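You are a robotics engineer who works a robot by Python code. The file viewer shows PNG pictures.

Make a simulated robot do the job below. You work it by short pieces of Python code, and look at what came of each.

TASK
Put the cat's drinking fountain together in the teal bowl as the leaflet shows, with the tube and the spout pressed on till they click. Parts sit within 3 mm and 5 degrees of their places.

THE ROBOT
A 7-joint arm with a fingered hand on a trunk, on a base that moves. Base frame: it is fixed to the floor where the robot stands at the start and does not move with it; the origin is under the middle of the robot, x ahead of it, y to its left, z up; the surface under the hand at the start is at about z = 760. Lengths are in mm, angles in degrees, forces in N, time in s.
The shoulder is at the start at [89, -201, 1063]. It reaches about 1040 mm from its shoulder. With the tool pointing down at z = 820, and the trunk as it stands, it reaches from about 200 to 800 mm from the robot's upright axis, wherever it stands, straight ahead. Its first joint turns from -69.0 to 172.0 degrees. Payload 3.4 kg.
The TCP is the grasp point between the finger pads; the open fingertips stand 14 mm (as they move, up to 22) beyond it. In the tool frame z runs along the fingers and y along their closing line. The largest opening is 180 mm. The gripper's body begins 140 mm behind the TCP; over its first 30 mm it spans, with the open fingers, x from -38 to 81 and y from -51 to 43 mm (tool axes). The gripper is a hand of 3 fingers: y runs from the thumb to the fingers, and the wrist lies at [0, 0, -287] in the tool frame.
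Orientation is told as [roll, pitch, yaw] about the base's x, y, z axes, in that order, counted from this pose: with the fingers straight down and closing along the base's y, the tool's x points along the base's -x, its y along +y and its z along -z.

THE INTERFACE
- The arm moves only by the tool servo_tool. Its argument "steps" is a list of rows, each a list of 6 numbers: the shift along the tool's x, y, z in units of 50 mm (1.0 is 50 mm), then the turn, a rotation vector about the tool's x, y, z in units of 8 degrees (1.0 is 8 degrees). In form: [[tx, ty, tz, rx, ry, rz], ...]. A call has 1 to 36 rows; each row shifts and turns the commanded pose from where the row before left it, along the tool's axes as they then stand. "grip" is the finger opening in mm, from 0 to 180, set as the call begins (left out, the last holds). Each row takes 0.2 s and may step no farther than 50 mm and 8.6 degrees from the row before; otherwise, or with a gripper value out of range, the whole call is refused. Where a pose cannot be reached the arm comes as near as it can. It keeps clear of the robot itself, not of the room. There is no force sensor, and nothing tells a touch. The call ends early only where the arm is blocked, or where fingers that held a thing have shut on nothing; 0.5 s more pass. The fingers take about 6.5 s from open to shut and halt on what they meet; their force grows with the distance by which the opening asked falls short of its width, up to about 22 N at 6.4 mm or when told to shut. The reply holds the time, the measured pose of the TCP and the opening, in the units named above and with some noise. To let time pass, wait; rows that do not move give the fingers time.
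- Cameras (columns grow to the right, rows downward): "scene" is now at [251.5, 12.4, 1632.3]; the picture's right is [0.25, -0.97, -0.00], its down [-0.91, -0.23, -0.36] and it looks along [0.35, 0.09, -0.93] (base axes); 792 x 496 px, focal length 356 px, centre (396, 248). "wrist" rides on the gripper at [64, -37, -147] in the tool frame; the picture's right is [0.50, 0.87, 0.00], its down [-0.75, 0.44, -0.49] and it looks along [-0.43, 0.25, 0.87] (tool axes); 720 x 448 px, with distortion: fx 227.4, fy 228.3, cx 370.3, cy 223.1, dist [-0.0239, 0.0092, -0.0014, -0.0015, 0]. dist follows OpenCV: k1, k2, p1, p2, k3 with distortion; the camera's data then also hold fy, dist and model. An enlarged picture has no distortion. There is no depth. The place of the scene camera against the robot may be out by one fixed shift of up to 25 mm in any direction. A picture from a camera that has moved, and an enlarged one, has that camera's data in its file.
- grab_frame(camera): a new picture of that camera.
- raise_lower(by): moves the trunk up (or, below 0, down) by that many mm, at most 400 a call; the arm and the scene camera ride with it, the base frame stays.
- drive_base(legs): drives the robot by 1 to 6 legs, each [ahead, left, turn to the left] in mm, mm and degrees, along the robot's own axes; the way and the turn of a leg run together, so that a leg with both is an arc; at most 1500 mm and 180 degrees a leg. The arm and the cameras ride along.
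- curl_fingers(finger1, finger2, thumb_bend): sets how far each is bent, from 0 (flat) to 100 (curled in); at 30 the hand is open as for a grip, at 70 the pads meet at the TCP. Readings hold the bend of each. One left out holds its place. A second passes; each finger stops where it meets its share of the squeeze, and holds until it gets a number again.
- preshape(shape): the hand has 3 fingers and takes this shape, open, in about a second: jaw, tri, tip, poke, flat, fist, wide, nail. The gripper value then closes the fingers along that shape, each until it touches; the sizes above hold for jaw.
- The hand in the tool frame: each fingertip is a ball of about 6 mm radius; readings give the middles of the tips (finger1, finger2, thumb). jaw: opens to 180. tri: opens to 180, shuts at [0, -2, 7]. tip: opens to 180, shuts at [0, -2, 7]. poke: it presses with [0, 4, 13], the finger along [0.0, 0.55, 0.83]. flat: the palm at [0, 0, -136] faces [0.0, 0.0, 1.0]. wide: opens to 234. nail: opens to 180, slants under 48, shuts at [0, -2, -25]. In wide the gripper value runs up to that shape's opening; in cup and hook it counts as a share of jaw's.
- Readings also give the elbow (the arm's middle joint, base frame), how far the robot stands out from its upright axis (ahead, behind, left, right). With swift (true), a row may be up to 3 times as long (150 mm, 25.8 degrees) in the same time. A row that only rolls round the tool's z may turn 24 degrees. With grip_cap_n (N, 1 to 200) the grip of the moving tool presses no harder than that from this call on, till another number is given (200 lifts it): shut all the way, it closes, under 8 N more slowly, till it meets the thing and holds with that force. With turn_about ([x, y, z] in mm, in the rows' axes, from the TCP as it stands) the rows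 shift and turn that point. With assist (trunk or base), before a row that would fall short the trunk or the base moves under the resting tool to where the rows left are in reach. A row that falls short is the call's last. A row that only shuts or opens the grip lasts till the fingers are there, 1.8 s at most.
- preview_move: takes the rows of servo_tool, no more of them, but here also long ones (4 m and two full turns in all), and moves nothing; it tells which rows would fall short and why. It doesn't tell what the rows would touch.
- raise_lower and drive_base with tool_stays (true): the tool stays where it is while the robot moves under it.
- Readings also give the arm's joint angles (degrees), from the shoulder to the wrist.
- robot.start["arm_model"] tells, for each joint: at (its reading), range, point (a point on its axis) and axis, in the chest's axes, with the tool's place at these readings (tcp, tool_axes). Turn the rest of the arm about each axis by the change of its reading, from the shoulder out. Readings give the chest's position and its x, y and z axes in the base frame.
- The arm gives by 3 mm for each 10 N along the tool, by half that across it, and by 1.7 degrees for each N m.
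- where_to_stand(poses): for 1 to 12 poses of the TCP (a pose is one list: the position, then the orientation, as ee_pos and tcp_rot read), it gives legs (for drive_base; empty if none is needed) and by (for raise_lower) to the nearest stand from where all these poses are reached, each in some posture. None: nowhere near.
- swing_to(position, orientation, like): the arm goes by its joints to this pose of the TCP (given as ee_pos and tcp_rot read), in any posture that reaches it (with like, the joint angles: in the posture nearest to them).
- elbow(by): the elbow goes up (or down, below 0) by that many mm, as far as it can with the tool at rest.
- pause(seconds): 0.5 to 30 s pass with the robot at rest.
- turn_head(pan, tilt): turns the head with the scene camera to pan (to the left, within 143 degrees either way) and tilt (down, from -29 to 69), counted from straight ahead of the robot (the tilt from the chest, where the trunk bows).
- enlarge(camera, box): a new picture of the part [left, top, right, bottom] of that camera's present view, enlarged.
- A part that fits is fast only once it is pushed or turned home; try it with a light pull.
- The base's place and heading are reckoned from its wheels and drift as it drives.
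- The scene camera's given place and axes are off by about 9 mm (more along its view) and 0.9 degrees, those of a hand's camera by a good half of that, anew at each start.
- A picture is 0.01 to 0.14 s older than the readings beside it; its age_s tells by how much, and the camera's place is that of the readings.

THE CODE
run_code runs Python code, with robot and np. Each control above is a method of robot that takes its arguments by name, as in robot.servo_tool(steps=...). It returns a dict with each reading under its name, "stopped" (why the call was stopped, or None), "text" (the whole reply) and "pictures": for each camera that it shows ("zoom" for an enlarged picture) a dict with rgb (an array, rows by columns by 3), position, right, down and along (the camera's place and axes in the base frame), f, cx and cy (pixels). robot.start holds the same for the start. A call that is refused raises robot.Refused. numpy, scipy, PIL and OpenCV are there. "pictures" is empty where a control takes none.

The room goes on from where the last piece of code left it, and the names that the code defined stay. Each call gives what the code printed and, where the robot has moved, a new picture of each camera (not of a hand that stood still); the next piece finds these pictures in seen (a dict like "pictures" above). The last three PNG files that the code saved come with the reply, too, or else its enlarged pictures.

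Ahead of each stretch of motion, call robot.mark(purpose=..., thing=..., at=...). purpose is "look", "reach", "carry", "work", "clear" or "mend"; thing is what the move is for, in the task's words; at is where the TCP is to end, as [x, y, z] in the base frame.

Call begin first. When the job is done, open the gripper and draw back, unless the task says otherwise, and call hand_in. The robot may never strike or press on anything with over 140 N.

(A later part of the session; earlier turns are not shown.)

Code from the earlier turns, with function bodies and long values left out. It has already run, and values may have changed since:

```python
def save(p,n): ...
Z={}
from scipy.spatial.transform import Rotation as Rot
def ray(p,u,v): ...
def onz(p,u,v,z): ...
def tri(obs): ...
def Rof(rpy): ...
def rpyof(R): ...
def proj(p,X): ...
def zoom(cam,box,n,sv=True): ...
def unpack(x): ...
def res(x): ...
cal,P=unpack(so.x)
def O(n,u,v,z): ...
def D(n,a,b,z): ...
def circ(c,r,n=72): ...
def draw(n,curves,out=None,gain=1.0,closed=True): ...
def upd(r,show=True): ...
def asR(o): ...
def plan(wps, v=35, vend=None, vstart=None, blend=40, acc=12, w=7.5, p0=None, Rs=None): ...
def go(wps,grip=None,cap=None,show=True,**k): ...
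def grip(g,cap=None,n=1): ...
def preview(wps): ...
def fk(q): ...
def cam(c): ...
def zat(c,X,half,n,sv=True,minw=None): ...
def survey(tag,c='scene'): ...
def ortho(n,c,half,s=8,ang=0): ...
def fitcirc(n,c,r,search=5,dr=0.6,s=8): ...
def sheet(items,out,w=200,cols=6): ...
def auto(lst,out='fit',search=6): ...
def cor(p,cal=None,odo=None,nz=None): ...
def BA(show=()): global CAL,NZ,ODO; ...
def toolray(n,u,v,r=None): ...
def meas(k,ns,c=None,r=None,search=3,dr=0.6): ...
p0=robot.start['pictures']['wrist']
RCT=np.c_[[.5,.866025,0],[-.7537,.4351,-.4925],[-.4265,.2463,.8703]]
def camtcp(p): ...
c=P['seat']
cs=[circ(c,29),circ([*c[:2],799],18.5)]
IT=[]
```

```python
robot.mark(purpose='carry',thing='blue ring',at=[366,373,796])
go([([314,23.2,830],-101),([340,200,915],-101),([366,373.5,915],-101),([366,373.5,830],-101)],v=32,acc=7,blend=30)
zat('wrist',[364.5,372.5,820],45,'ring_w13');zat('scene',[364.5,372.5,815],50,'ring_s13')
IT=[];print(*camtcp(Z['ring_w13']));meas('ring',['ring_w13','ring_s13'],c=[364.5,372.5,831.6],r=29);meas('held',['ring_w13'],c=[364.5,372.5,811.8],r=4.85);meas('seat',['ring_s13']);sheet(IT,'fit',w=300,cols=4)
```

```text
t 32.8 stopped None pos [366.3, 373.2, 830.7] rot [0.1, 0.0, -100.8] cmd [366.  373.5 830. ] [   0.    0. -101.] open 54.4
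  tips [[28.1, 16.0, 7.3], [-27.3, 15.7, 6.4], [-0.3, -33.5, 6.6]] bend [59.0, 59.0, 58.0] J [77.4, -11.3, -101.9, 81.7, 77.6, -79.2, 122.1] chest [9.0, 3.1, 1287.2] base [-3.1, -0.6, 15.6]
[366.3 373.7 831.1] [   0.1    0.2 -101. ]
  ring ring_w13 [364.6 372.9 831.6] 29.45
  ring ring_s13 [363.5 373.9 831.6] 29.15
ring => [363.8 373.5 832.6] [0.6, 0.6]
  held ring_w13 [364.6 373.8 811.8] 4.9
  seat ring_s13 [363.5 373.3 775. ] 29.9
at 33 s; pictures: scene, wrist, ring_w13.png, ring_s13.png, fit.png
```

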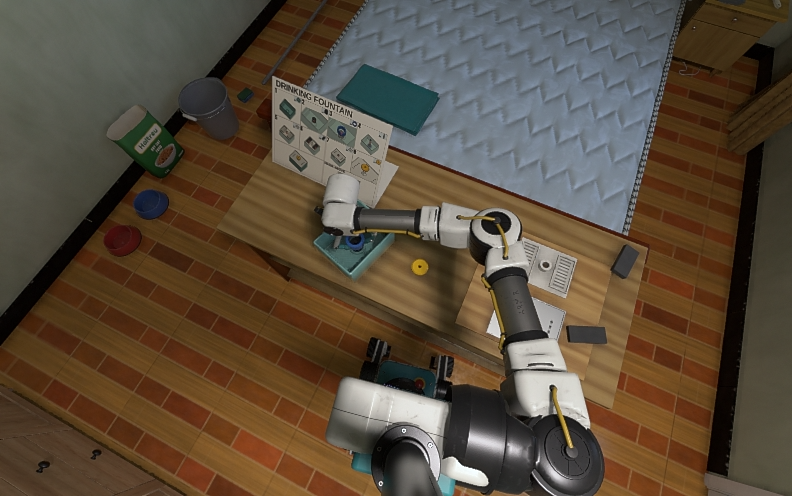

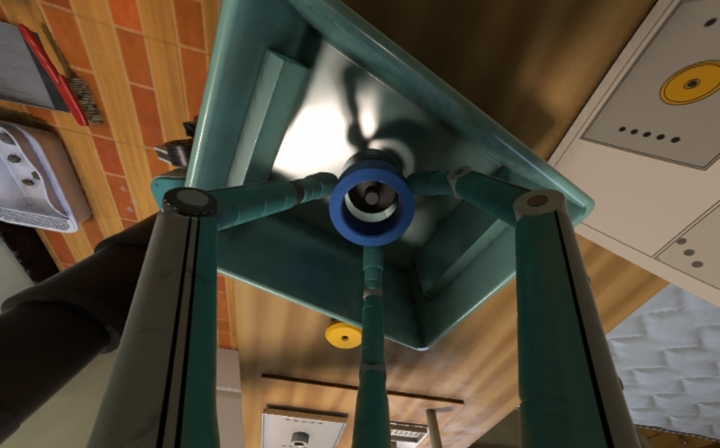

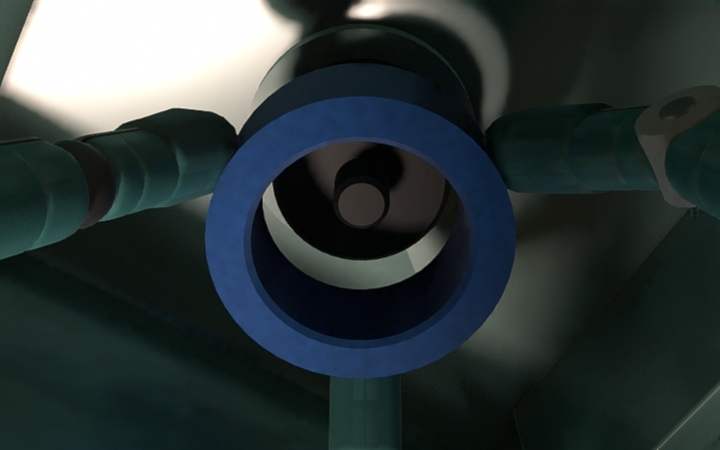

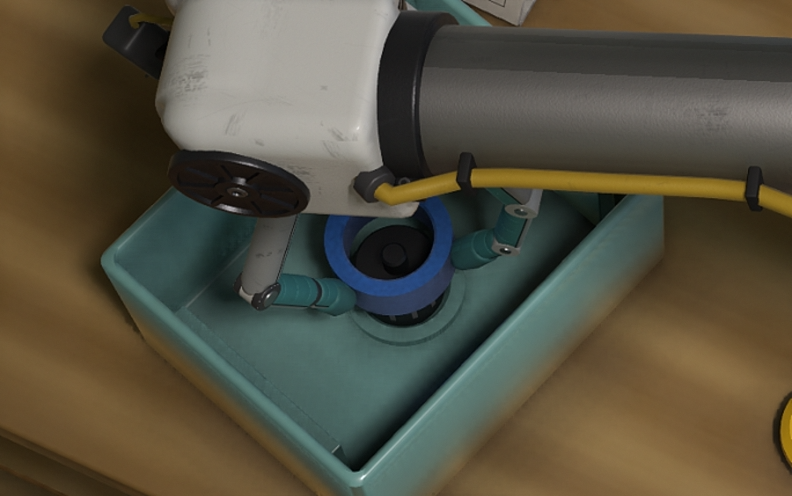

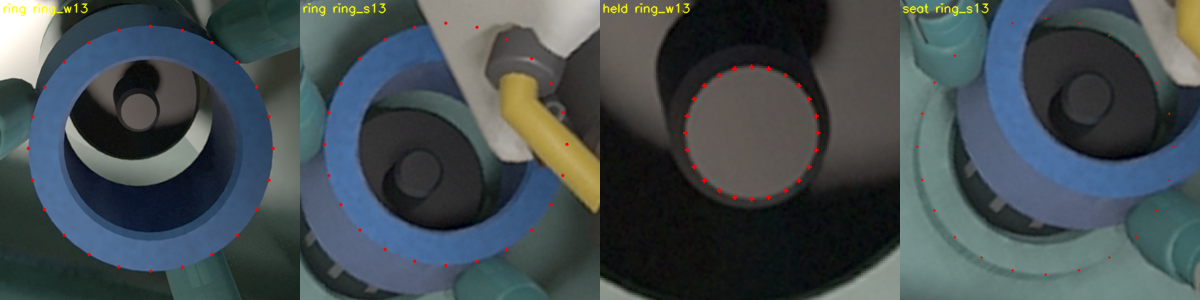

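```python
go([([366.1,373.6,794],-101)],v=6,acc=3)
zat('wrist',[364.5,372.5,800],45,'ring_w14');zat('scene',[364.5,372.5,795],50,'ring_s14')
IT=[];print(*camtcp(Z['ring_w14']));meas('ring',['ring_w14','ring_s14'],c=[364.5,372.5,797],r=29);meas('held',['ring_w14'],c=[364.5,372.5,811.8],r=4.85)
```

```text
t 34.5 stopped None pos [365.1, 372.8, 794.7] rot [0.1, 0.0, -100.8] cmd [366.1 373.6 794. ] [   0.    0. -101.] open 54.6
  tips [[26.9, 17.2, 6.8], [-27.9, 16.4, 7.5], [-0.3, -33.5, 6.6]] bend [59.0, 59.0, 58.0] J [74.1, -12.2, -104.0, 78.4, 75.2, -77.0, 121.0] chest [8.8, 2.8, 1287.3] base [-3.1, -0.6, 15.6]
[365.4 373.5 795.1] [   0.1    0.1 -100.9]
  ring ring_w14 [363.6 372.7 797. ] 29.15
  ring ring_s14 [362.2 374.1 797. ] 29.05
ring => [362.6 373.6 798.4] [0.8, 0.8]
  held ring_w14 [364.2 372.9 811.8] 4.8
at 35 s; pictures: scene, wrist, ring_w14.png, ring_s14.png
```

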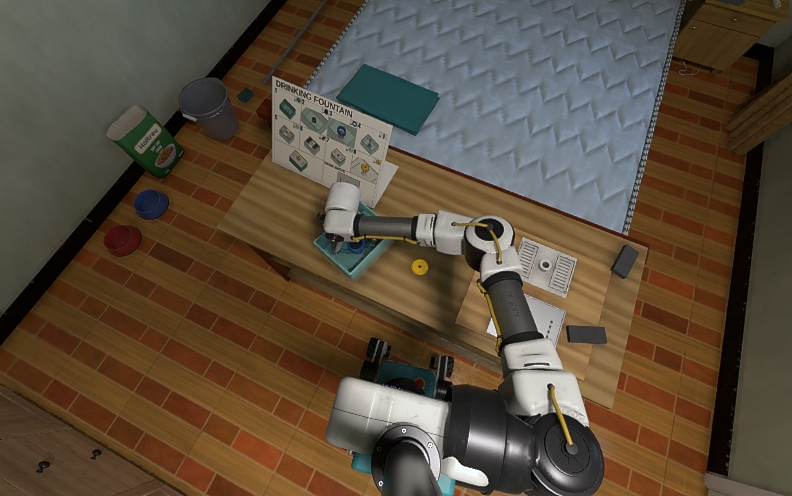

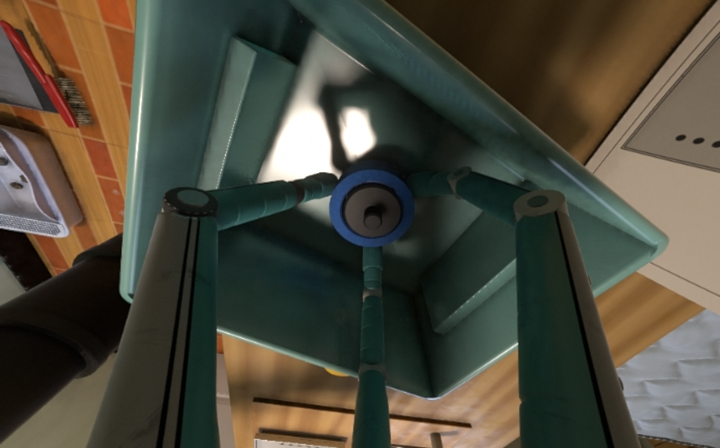

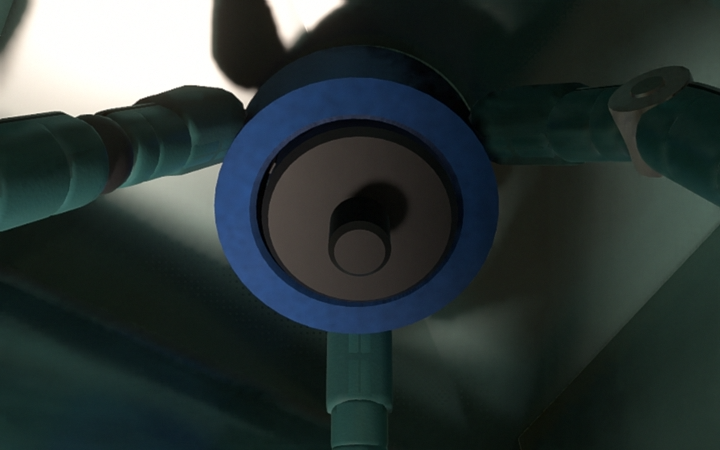

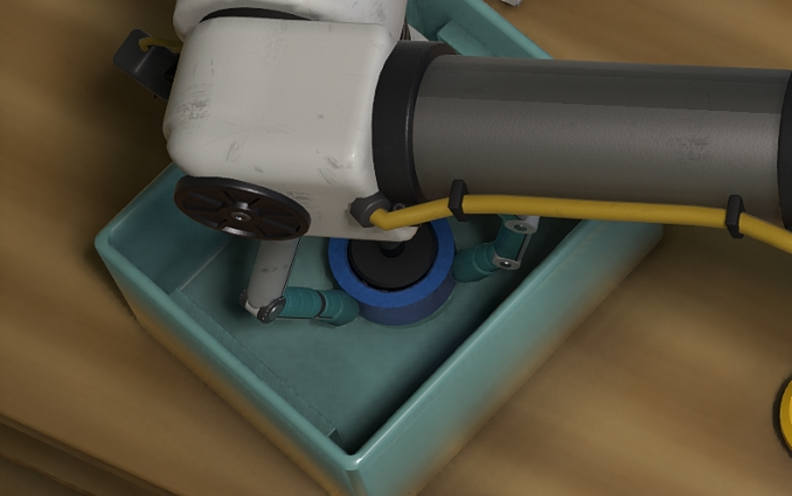

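```python
robot.mark(purpose='clear',thing='blue ring',at=[366,373.6,900])
grip(66)
robot.mark(purpose='reach',thing='tube',at=[625,-29,825])
go([([366.1,373.6,925],-101),([625,-29.5,925],-101),([625,-29.5,870],-101)],v=38,acc=9,blend=40)
zat('wrist',[625,-30,830],65,'tube_w15');zat('scene',[364.5,372.5,795],50,'ring_s15');zat('scene',[625,-30,830],70,'tube_s15',False);zat('scene',[364.5,372.5,830],130,'bowl_s15',False)
zat('wrist',P['traytop'],100,'tray_w15',False);zat('wrist',P['lidhub'],100,'lid_w15',False);zat('wrist',[740,-400,780],70,'pad2_w15',False);zat('wrist',[460,-370,780],70,'pad1_w15',False)
IT=[];print(*camtcp(Z['tube_w15']));meas('tubetop',['tube_w15'],r=8.2,search=4)
c=P['tubetop'];draw('tube_w15',[circ(c,9),circ([*c[:2],768],9)],gain=1.3)
```

```text
t 35.8 stopped None pos [364.3, 373.8, 793.0] rot [0.1, 0.0, -100.8] cmd [366.1 373.6 794. ] [   0.    0. -101.] open 66.1
  tips [[32.1, 20.1, 6.9], [-34.2, 19.4, 7.4], [-0.4, -38.3, 6.9]] bend [56.0, 56.0, 55.0] J [73.9, -12.3, -104.1, 78.2, 75.1, -76.8, 120.9] chest [8.9, 2.9, 1287.2] base [-3.2, -0.6, 15.6]
t 40.3 stopped None pos [623.8, -30.2, 871.6] rot [0.1, 0.0, -100.8] cmd [625.  -29.5 870. ] [   0.    0. -101.] open 66.5
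  tips [[33.9, 20.5, 7.6], [-34.2, 19.4, 7.4], [-0.4, -38.3, 6.9]] bend [56.0, 56.0, 55.0] J [82.6, 42.9, -97.3, 100.5, 81.0, -78.4, 85.5] chest [10.8, -2.3, 1286.6] base [-3.2, -0.6, 15.6]
[624.9 -31.9 873.4] [   0.1    0.2 -100.9]
  tubetop tube_w15 [625.5 -34.3 862.4] 8.0
at 40 s; pictures: scene, wrist, tube_w15.png, ring_s15.png, tube_w15_d.png
```

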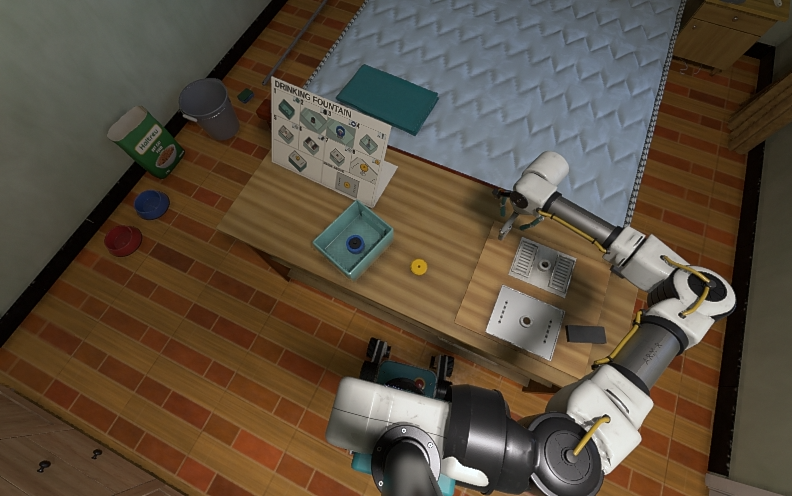

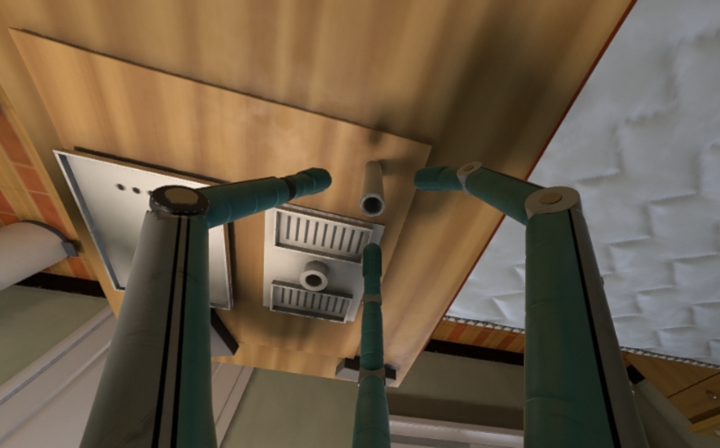

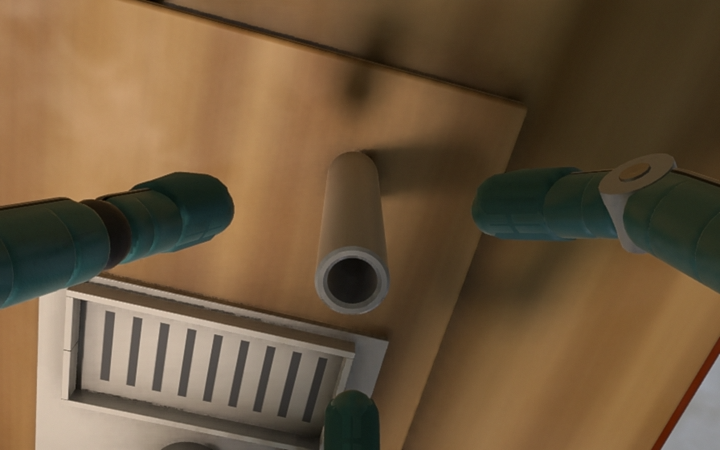

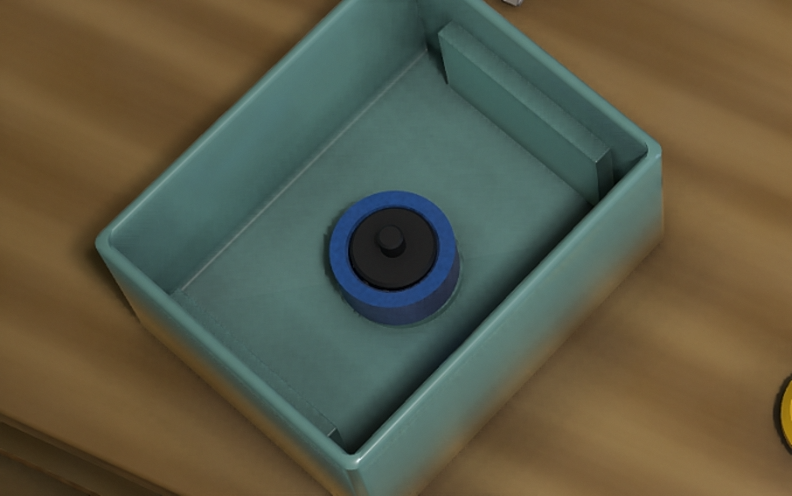

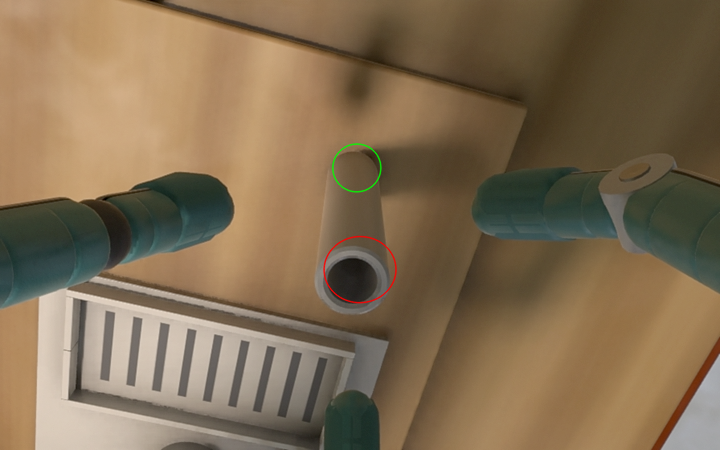

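```python
IT=[];meas('tubetop',['tube_w15'],c=[623.6,-33.2,862.4],r=6.2,search=2);meas('tubetop',['tube_w15'],c=[623.6,-33.2,862.4],r=9,search=2);meas('tubetop',['tube_s15'],c=[623.6,-31,862.4],r=6.2,search=3);meas('traytop',['tray_w15'],search=6);sheet(IT,'fit',w=300,cols=4)
c=[623.7,-33,862.4];draw('tube_w15',[circ(c,9),circ([*c[:2],768],9)],gain=1.3);draw('tube_s15',[circ(c,9),circ([*c[:2],768],9)],gain=1.3)
```

```text
tubetop tube_w15 [623.9 -33.5 862.4] 6.3
  tubetop tube_w15 [624.  -33.6 862.4] 9.55
  tubetop tube_s15 [623.4 -29.7 862.4] 6.4
  traytop tray_w15 [ 597.3 -191.9  791.5] 10.55
at 40 s; pictures: fit.png, tube_w15_d.png, tube_s15_d.png
```

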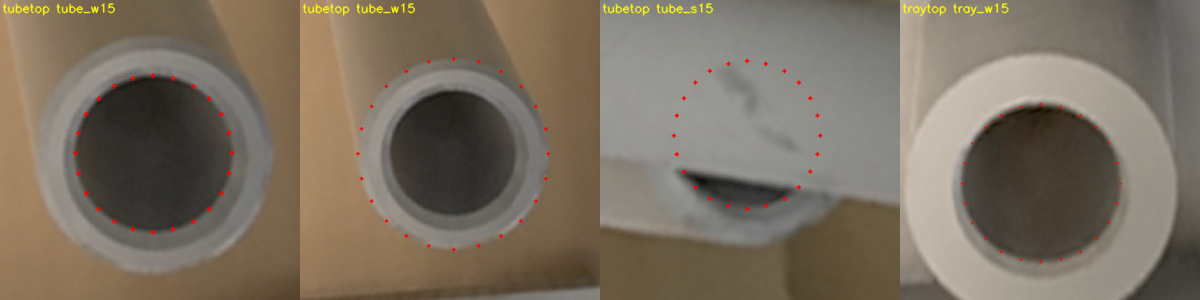

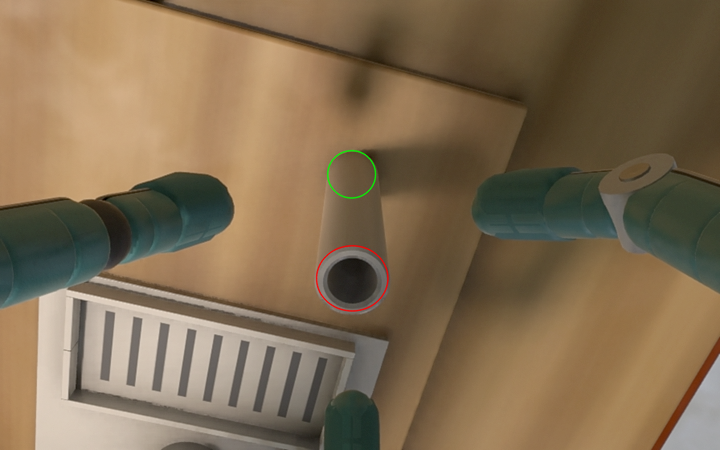

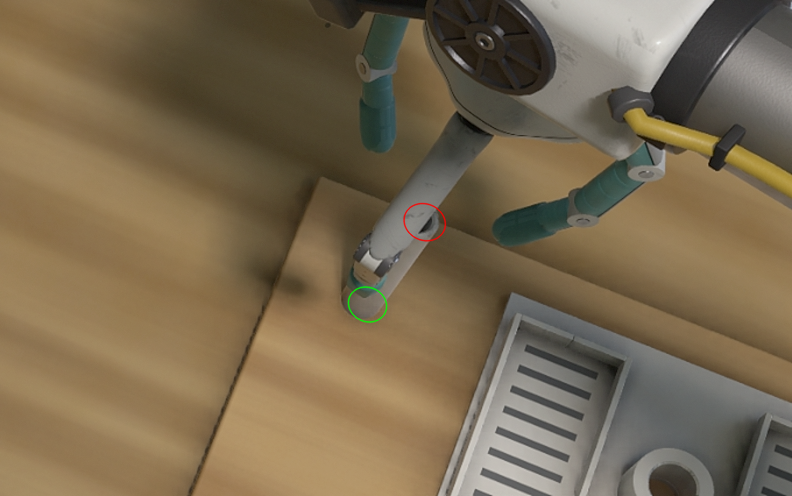

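```python
go([([624.7,-29.3,826],-101)],grip=28,v=9,acc=4)
zat('wrist',[624,-32,835],55,'tube_w16',False);zat('scene',[625,-30,825],70,'tube_s16')
print(*camtcp(Z['tube_w16']));IT=[];c=meas('tubetop',['tube_w16'],c=[623.6,-32,862.4],r=6.2,search=4)
draw('tube_w16',[circ(c,9),circ([*c[:2],768],9),circ([*c[:2],819],9),circ([*c[:2],819],14)],gain=1.3)
```

```text
t 42.1 stopped None pos [623.7, -30.5, 826.9] rot [0.1, 0.0, -100.8] cmd [624.7 -29.3 826. ] [   0.    0. -101.] open 27.7
  tips [[16.5, 9.4, 7.1], [-16.9, 9.7, 7.3], [-0.2, -20.8, 7.4]] bend [64.0, 64.0, 64.0] J [78.4, 41.6, -98.3, 97.6, 77.8, -74.9, 85.0] chest [10.8, -2.2, 1286.6] base [-3.2, -0.6, 15.6]
[625.  -29.8 827.4] [   0.1    0.2 -100.9]
  tubetop tube_w16 [623.6 -30.8 862.4] 6.25
at 42 s; pictures: scene, wrist, tube_s16.png, tube_w16_d.png
```

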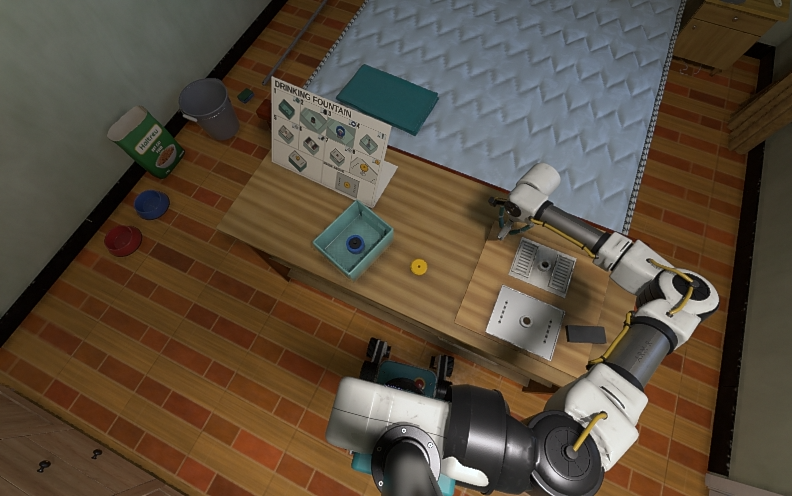

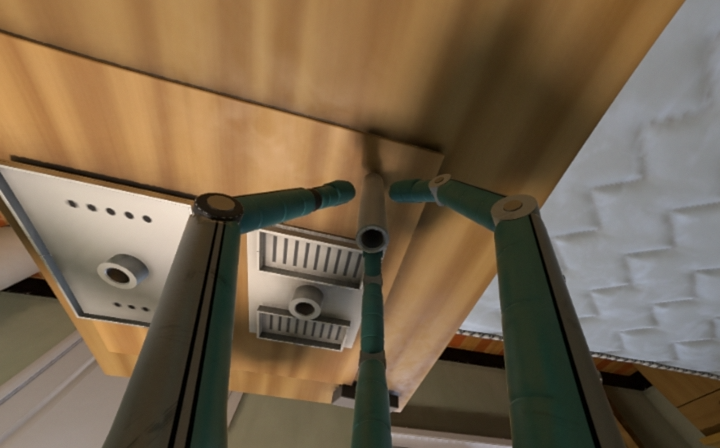

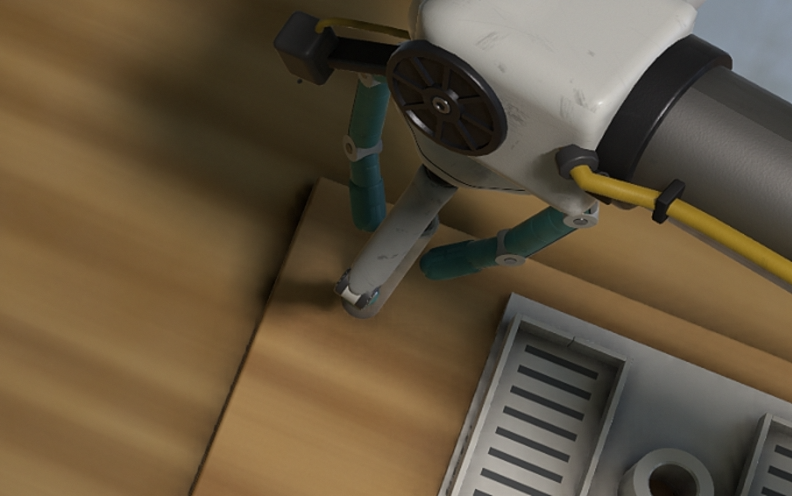

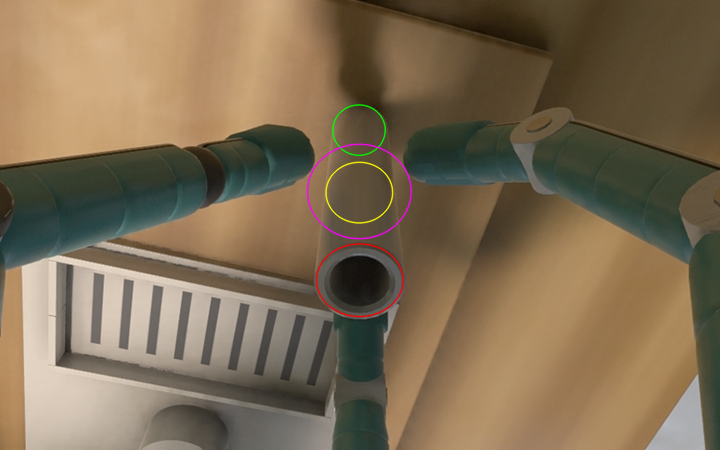

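```python
grip(0,cap=6)
zat('wrist',[624,-32,835],55,'tube_w17',False)
print(*camtcp(Z['tube_w17']));IT=[];c=meas('tubetop',['tube_w17'],c=[623.6,-31,862.4],r=6.2,search=4)
draw('tube_w17',[circ(c,9),circ([*c[:2],768],9)],gain=1.3)
```

```text
t 43.5 stopped None pos [623.6, -30.5, 826.9] rot [0.1, 0.1, -100.8] cmd [624.7 -29.3 826. ] [   0.    0. -101.] open 16.1
  tips [[12.5, 6.8, 7.0], [-11.7, 7.4, 7.6], [0.3, -13.0, 5.4]] bend [67.0, 67.0, 66.0] J [78.4, 41.6, -98.3, 97.7, 77.7, -74.9, 85.0] chest [10.8, -2.2, 1286.6] base [-3.2, -0.6, 15.6]
[624.9 -29.9 827.5] [   0.1    0.2 -100.9]
  tubetop tube_w17 [624.8 -29.5 862.4] 6.3
at 43 s; pictures: scene, wrist, tube_w17_d.png
```

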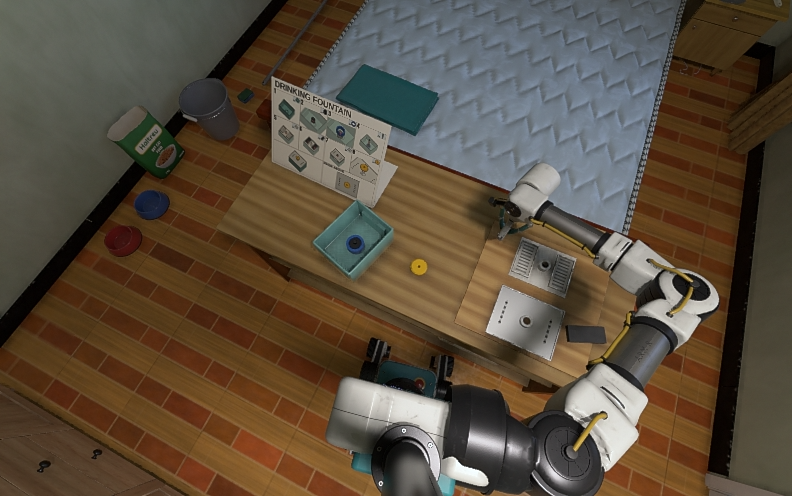

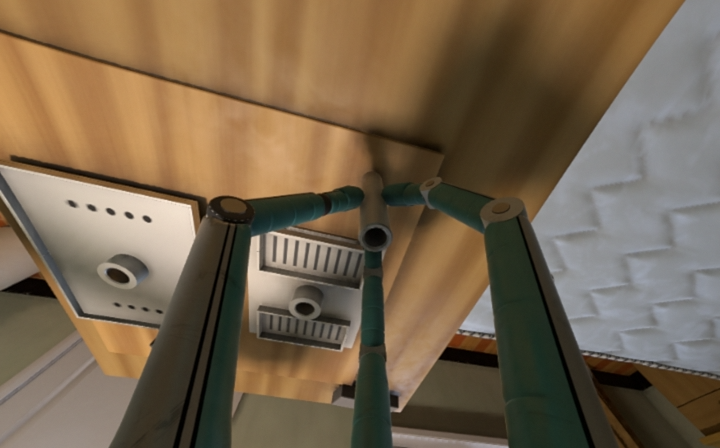

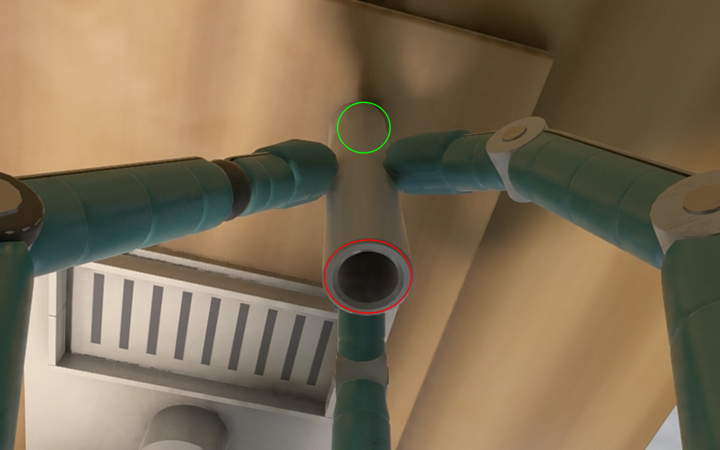

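```python
robot.mark(purpose='carry',thing='tube',at=[366,374,875])
go([([624.7,-29.3,900],-101),([520,135,955],-101),([366.4,374.2,955],-101),([366.4,374.2,900],-101)],grip=0,cap=200,v=34,acc=7,blend=30)
zat('wrist',[365,373,895],65,'tube_w18');zat('scene',[365,373,860],60,'tube_s18')
print(*camtcp(Z['tube_w18']));IT=[];meas('tubetop',['tube_w18'],c=[366,374,936],r=6.2,search=5);meas('ring',['tube_w18','tube_s18'],c=[364,373,797.5],r=29)
```

```text
t 48.7 stopped None pos [364.9, 373.6, 900.5] rot [0.1, 0.0, -100.8] cmd [366.4 374.2 900. ] [   0.    0. -101.] open 16.5
  tips [[11.5, 7.1, 6.0], [-9.9, 7.5, 7.0], [-0.2, -12.4, 5.5]] bend [67.0, 68.0, 66.0] J [82.9, -10.3, -97.0, 85.9, 82.1, -84.0, 123.7] chest [10.1, 3.2, 1286.1] base [-3.1, -0.6, 15.6]
[364.9 373.4 900.6] [   0.     0.  -100.9]
  tubetop tube_w18 [365.8 372.9 936. ] 6.25
  ring tube_w18 [363.6 372.6 797.5] 29.0
  ring tube_s18 [362.2 374.1 797.5] 29.05
ring => [362.6 373.3 799.1] [0.9, 0.9]
at 49 s; pictures: scene, wrist, tube_w18.png, tube_s18.png
```

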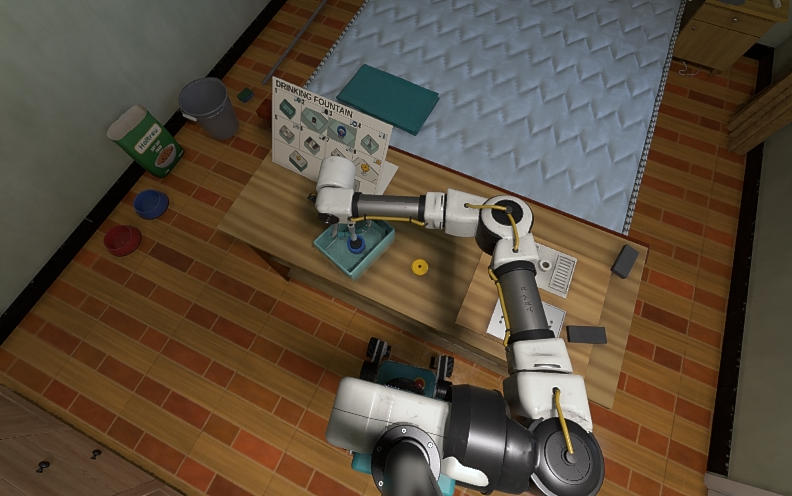

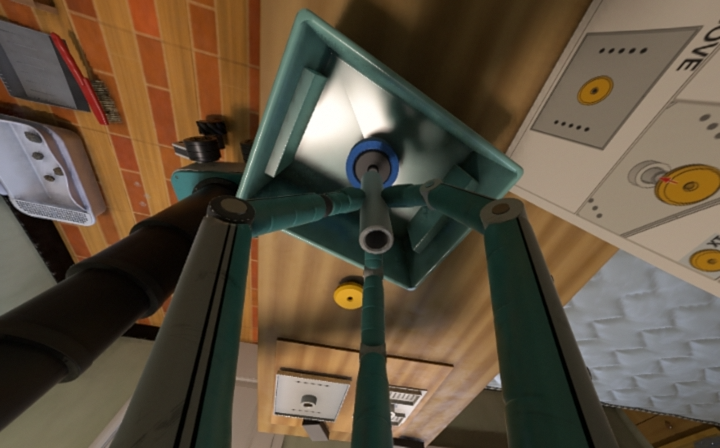

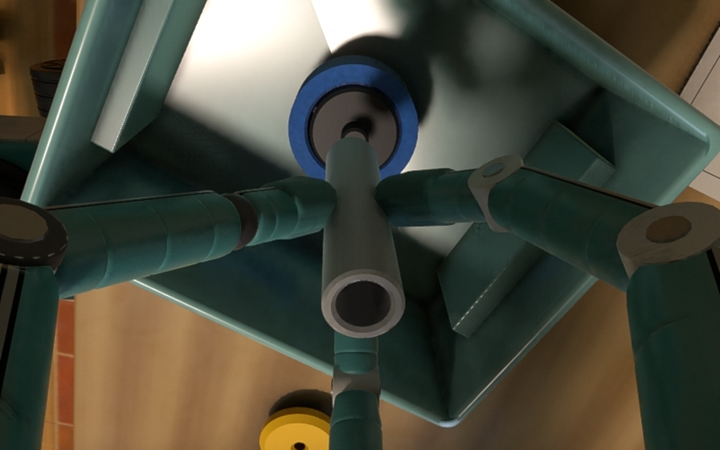

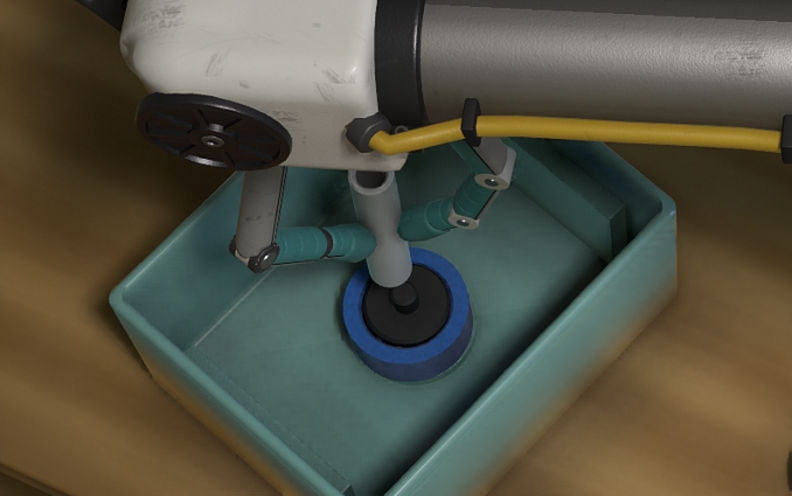

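```python
zat('wrist',[364,373,840],20,'tb_w18',False);zat('scene',[364,373,850],30,'tb_s18',False)
IT=[]
meas('ring',['tb_w18','tb_s18'],c=[363.5,373,798.5],r=29)
t=meas('tubetop',['tube_w18','tb_s18'],c=[365,373.5,936],r=6.2,search=3,dr=.2)
b=meas('bot',['tb_w18','tb_s18'],c=[363,372,841.5],r=9,search=3,dr=.1)
n=meas('nip',['tb_s18'],c=[363,373.5,811.8],r=5.7,search=2)
n=meas('ptop',['tb_w18','tb_s18'],c=[364,373,801.5],r=18.2,search=2)
sheet(IT,'fit',w=250,cols=5)
cs=[circ(t,9),circ(b,9),circ([364.2,372.9,811.8],5.8)]
draw('tb_w18',cs,gain=1.5);draw('tb_s18',cs,gain=1.3)
```

```text
ring tb_w18 [363.6 372.6 798.5] 28.95
  ring tb_s18 [361.9 373.6 798.5] 29.05
ring => [362.6 373.1 799.1] [0.9, 0.9]
  tubetop tube_w18 [365.8 372.9 936. ] 6.25
  tubetop tb_s18 [364.4 373.9 936. ] 6.2
tubetop => [364.9 373.6 936.8] [0.7, 0.7]
  bot tb_w18 [362.5 373.6 841.5] 9.45
  bot tb_s18 [361.3 375.3 841.5] 9.4
bot => [361.5 374.5 843.5] [0.8, 0.8]
  nip tb_s18 [362.  372.6 811.8] 5.4
  ptop tb_w18 [364.2 372.6 801.5] 18.45
  ptop tb_s18 [362.3 373.1 801.5] 18.55
ptop => [363.3 372.9 801.3] [1.0, 1.0]
at 49 s; pictures: fit.png, tb_w18_d.png, tb_s18_d.png
```

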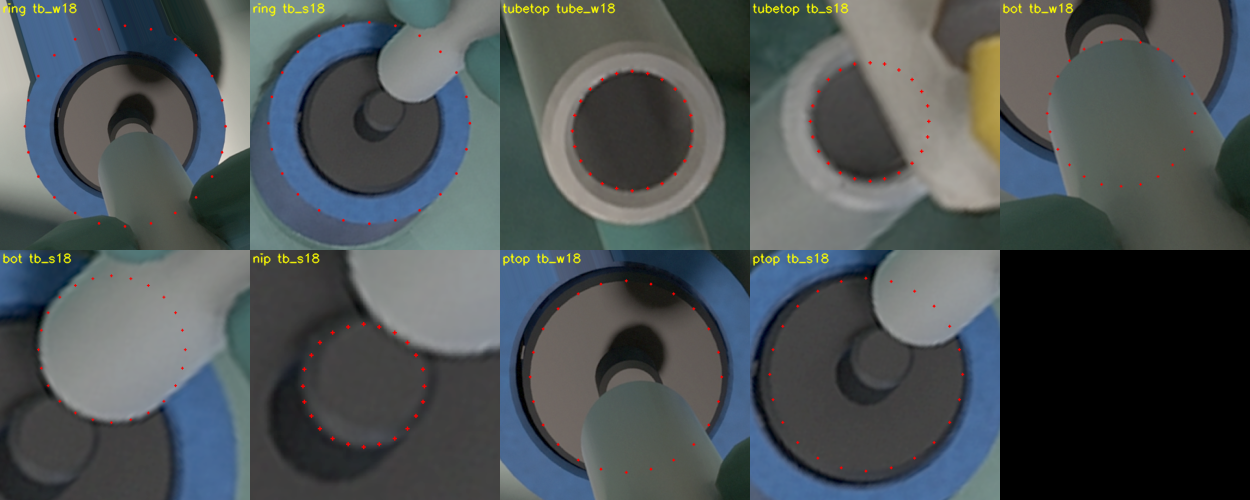

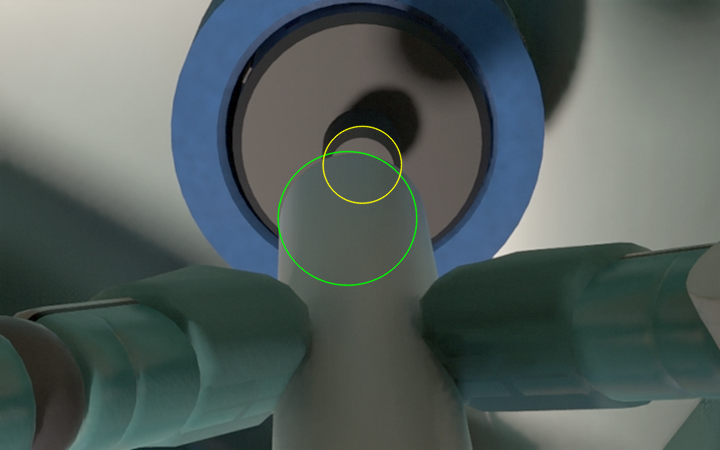

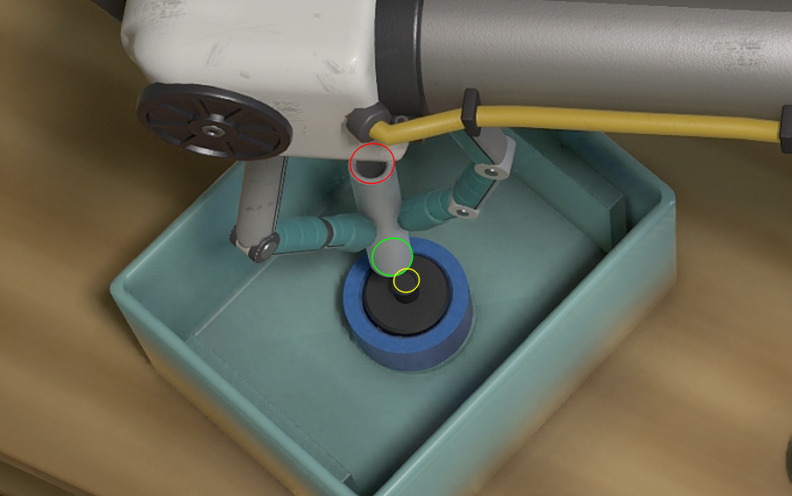

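```python
RT=Rot.from_rotvec(np.radians([-0.55,-2.1,0])).as_matrix()@Rof([0,0,-101])
go([([366.1,373.2,872.5],RT)],v=10,acc=4)
def tubecheck(tag,zb):
    global IT
    zat('wrist',[364,373,zb],22,'tb_w'+tag,False);zat('wrist',[364,373,zb+93],20,'tt_w'+tag,False);zat('scene',[364,373,850],30,'tb_s'+tag,False)
    IT=[];print(*camtcp(Z['tb_w'+tag]))
    meas('ring',['tb_w'+tag,'tb_s'+tag],c=[363.5,373,799],r=29)
    t=meas('tubetop',['tt_w'+tag],c=[364,373,zb+93.3],r=6.2,search=3,dr=.2)
    b=meas('bot',['tb_w'+tag,'tb_s'+tag],c=[363,373,zb],r=9.4,search=3,dr=.1)
    n=meas('ptop',['tb_w'+tag,'tb_s'+tag],c=[363.5,373,801.3],r=18.45,search=2,dr=.1)
    sheet(IT,'fit',w=250,cols=4);save(Z['tb_s'+tag],'tb_s.png')
tubecheck('19',816)
```

```text
t 50.0 stopped None pos [364.6, 373.0, 872.1] rot [2.3, 0.0, -101.1] cmd [366.1 373.2 872.5] [   2.2   -0.1 -101. ] open 17.1
  tips [[12.3, 5.9, 5.8], [-9.9, 7.5, 7.0], [-0.2, -12.4, 5.5]] bend [67.0, 68.0, 66.0] J [81.6, -11.4, -100.5, 85.1, 79.5, -82.0, 125.0] chest [10.1, 3.2, 1286.4] base [-3.1, -0.6, 15.6]
[365.8 372.  872.1] [   2.3   -0.1 -101. ]
  ring tb_w19 [363.9 372.6 799. ] 28.8
  ring tb_s19 [361.8 373.7 799. ] 29.0
ring => [362.6 373.2 800. ] [1.2, 1.2]
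  tubetop tt_w19 [364.4 373.3 909.3] 6.3
  bot tb_w19 [365.6 372.6 816. ] 9.25
  bot tb_s19 [363.8 373.8 816. ] 9.85
bot => [364.5 373.3 817.1] [1.0, 1.0]
  ptop tb_w19 [364.6 372.4 801.3] 18.4
  ptop tb_s19 [361.1 371.7 801.3] 18.9
ptop => [363.4 372.2 798.9] [1.6, 1.6]
at 50 s; pictures: scene, wrist, fit.png, tb_s.png
```

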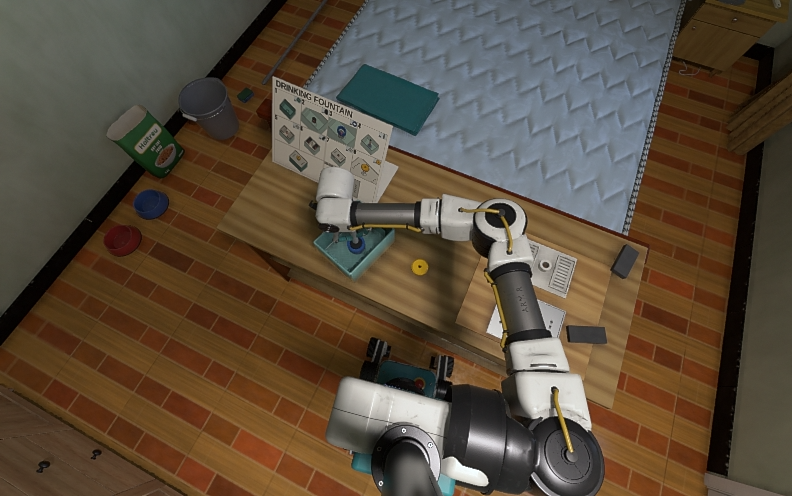

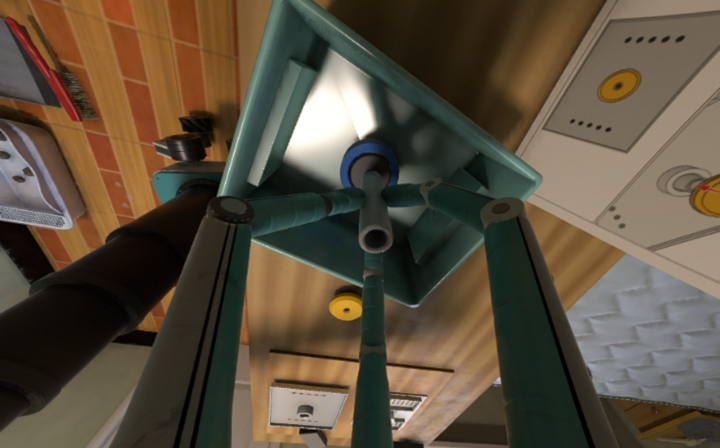

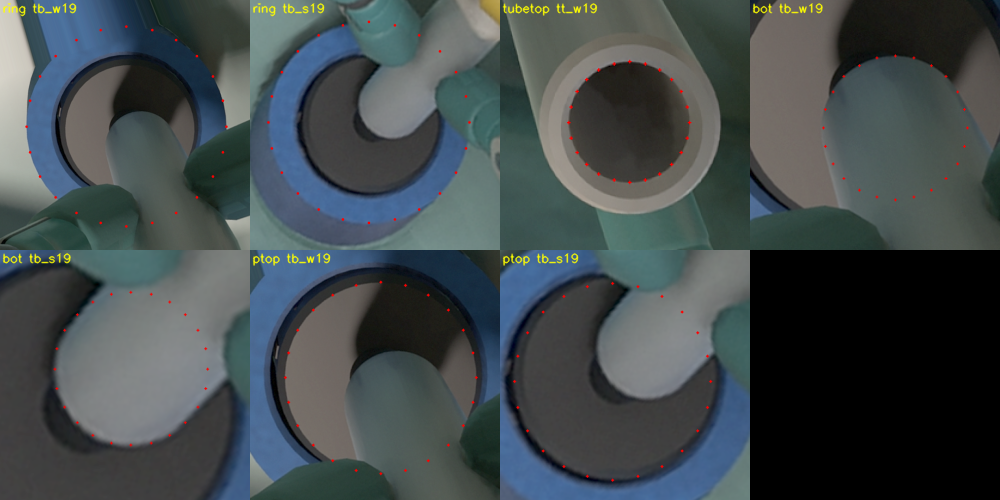

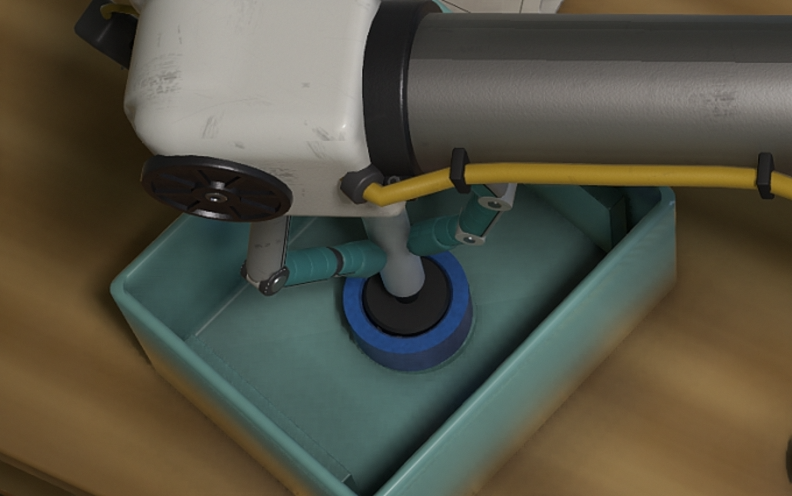

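```python
robot.mark(purpose='work',thing='tube',at=[365,373,857])
go([([365.0,372.9,870],RT),([365.0,372.9,856],RT)],v=3,acc=3,blend=1)
tubecheck('20',804)
```

```text
t 51.6 stopped None pos [363.2, 372.1, 856.6] rot [2.2, 0.0, -101.1] cmd [365.  372.9 856. ] [   2.2   -0.1 -101. ] open 17.0
  tips [[12.3, 5.9, 5.8], [-10.1, 7.6, 5.9], [-0.2, -12.4, 5.5]] bend [67.0, 68.0, 66.0] J [80.3, -11.6, -101.6, 84.2, 78.3, -81.1, 124.7] chest [9.7, 2.9, 1286.4] base [-3.1, -0.6, 15.6]
[365.  373.4 857.1] [   2.3    0.  -101. ]
  ring tb_w20 [364.2 374.1 799. ] 28.8
  ring tb_s20 [361.9 373.4 799. ] 29.1
ring => [363.4 373.9 797.2] [1.0, 1.0]
  tubetop tt_w20 [363.  376.2 897.3] 6.1
  bot tb_w20 [364.4 374.6 804. ] 9.3
  bot tb_s20 [361.8 372.4 804. ] 9.75
bot => [364.  373.5 800.1] [1.0, 1.0]
  ptop tb_w20 [364.9 374.1 801.3] 18.4
  ptop tb_s20 [361.1 371.7 801.3] 18.9
ptop => [364.  372.9 796.7] [1.5, 1.5]
at 52 s; pictures: scene, wrist, fit.png, tb_s.png
```

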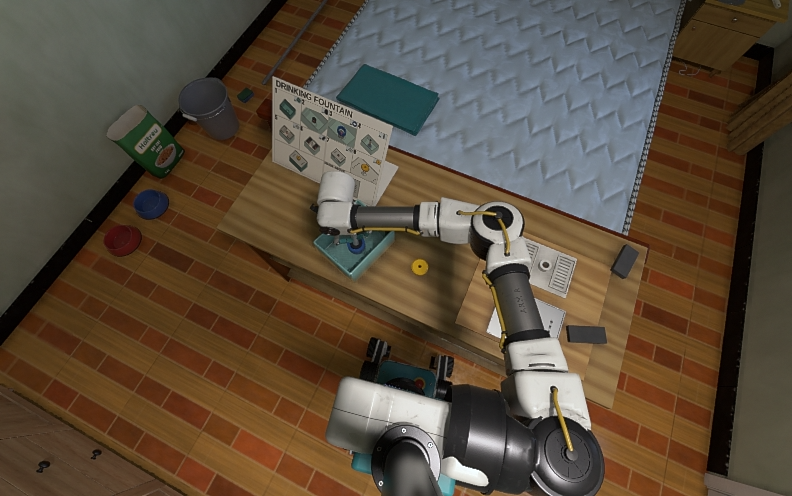

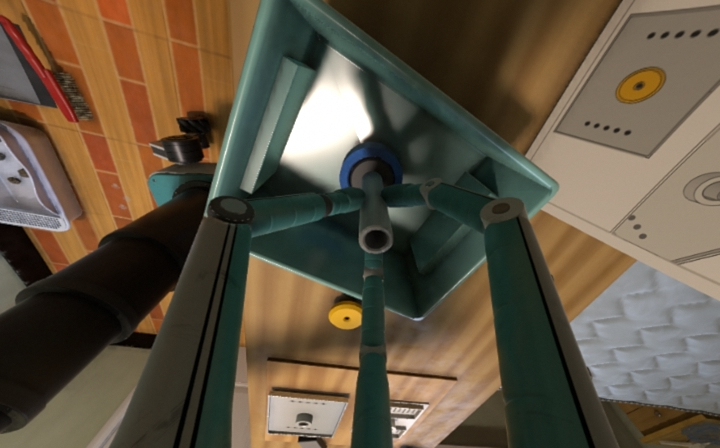

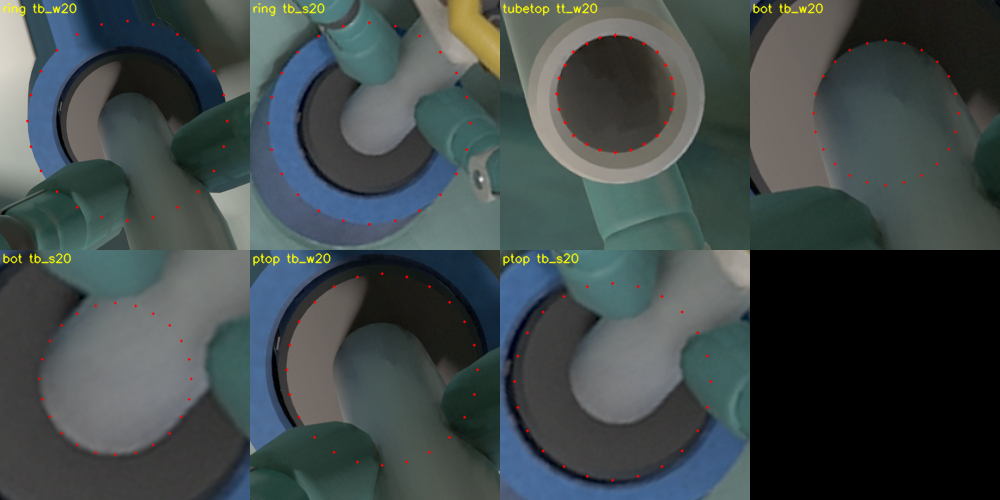

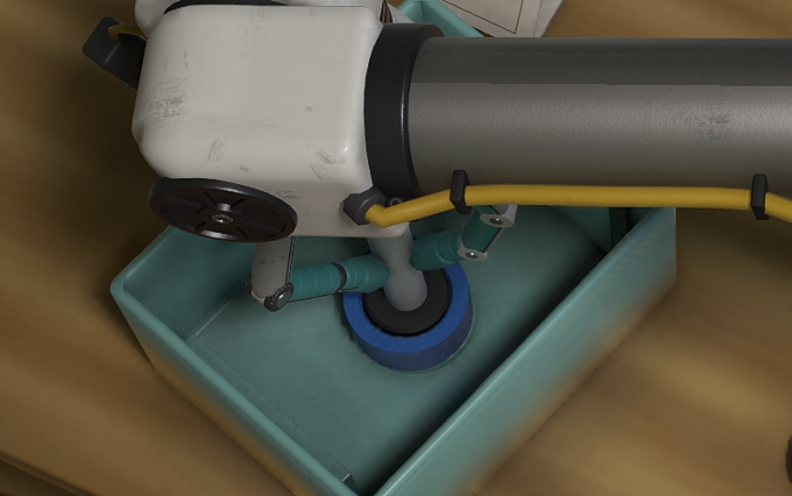

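```python
go([([365.0,372.9,848.5],RT)],v=2.5,acc=3)
tubecheck('21',802)
```

```text
t 52.6 stopped None pos [364.8, 371.9, 855.3] rot [2.4, 0.2, -100.9] cmd [365.  372.9 848.5] [   2.2   -0.1 -101. ] open 17.2
  tips [[11.2, 6.3, 5.7], [-9.9, 5.6, 4.3], [-0.2, -12.4, 5.5]] bend [67.0, 68.0, 66.0] J [80.0, -11.7, -101.7, 84.1, 77.9, -80.9, 124.8] chest [7.9, 0.4, 1288.0] base [-3.1, -0.6, 15.6]
[365.3 373.2 856. ] [   2.4    0.3 -101. ]
  ring tb_w21 [364.7 373.8 799. ] 28.95
  ring tb_s21 [361.6 373.4 799. ] 29.05
ring => [363.5 373.7 797.5] [1.4, 1.4]
  tubetop tt_w21 [363.6 374.5 895.3] 6.25
  bot tb_w21 [365.1 374.1 802. ] 9.35
  bot tb_s21 [362.1 373.1 802. ] 9.7
bot => [364.1 373.7 799.6] [1.3, 1.3]
  ptop tb_w21 [365.1 373.8 801.3] 18.45
  ptop tb_s21 [361.1 371.4 801.3] 18.7
ptop => [364.2 372.6 796.4] [1.6, 1.6]
at 53 s; pictures: scene, wrist, fit.png, tb_s.png
```

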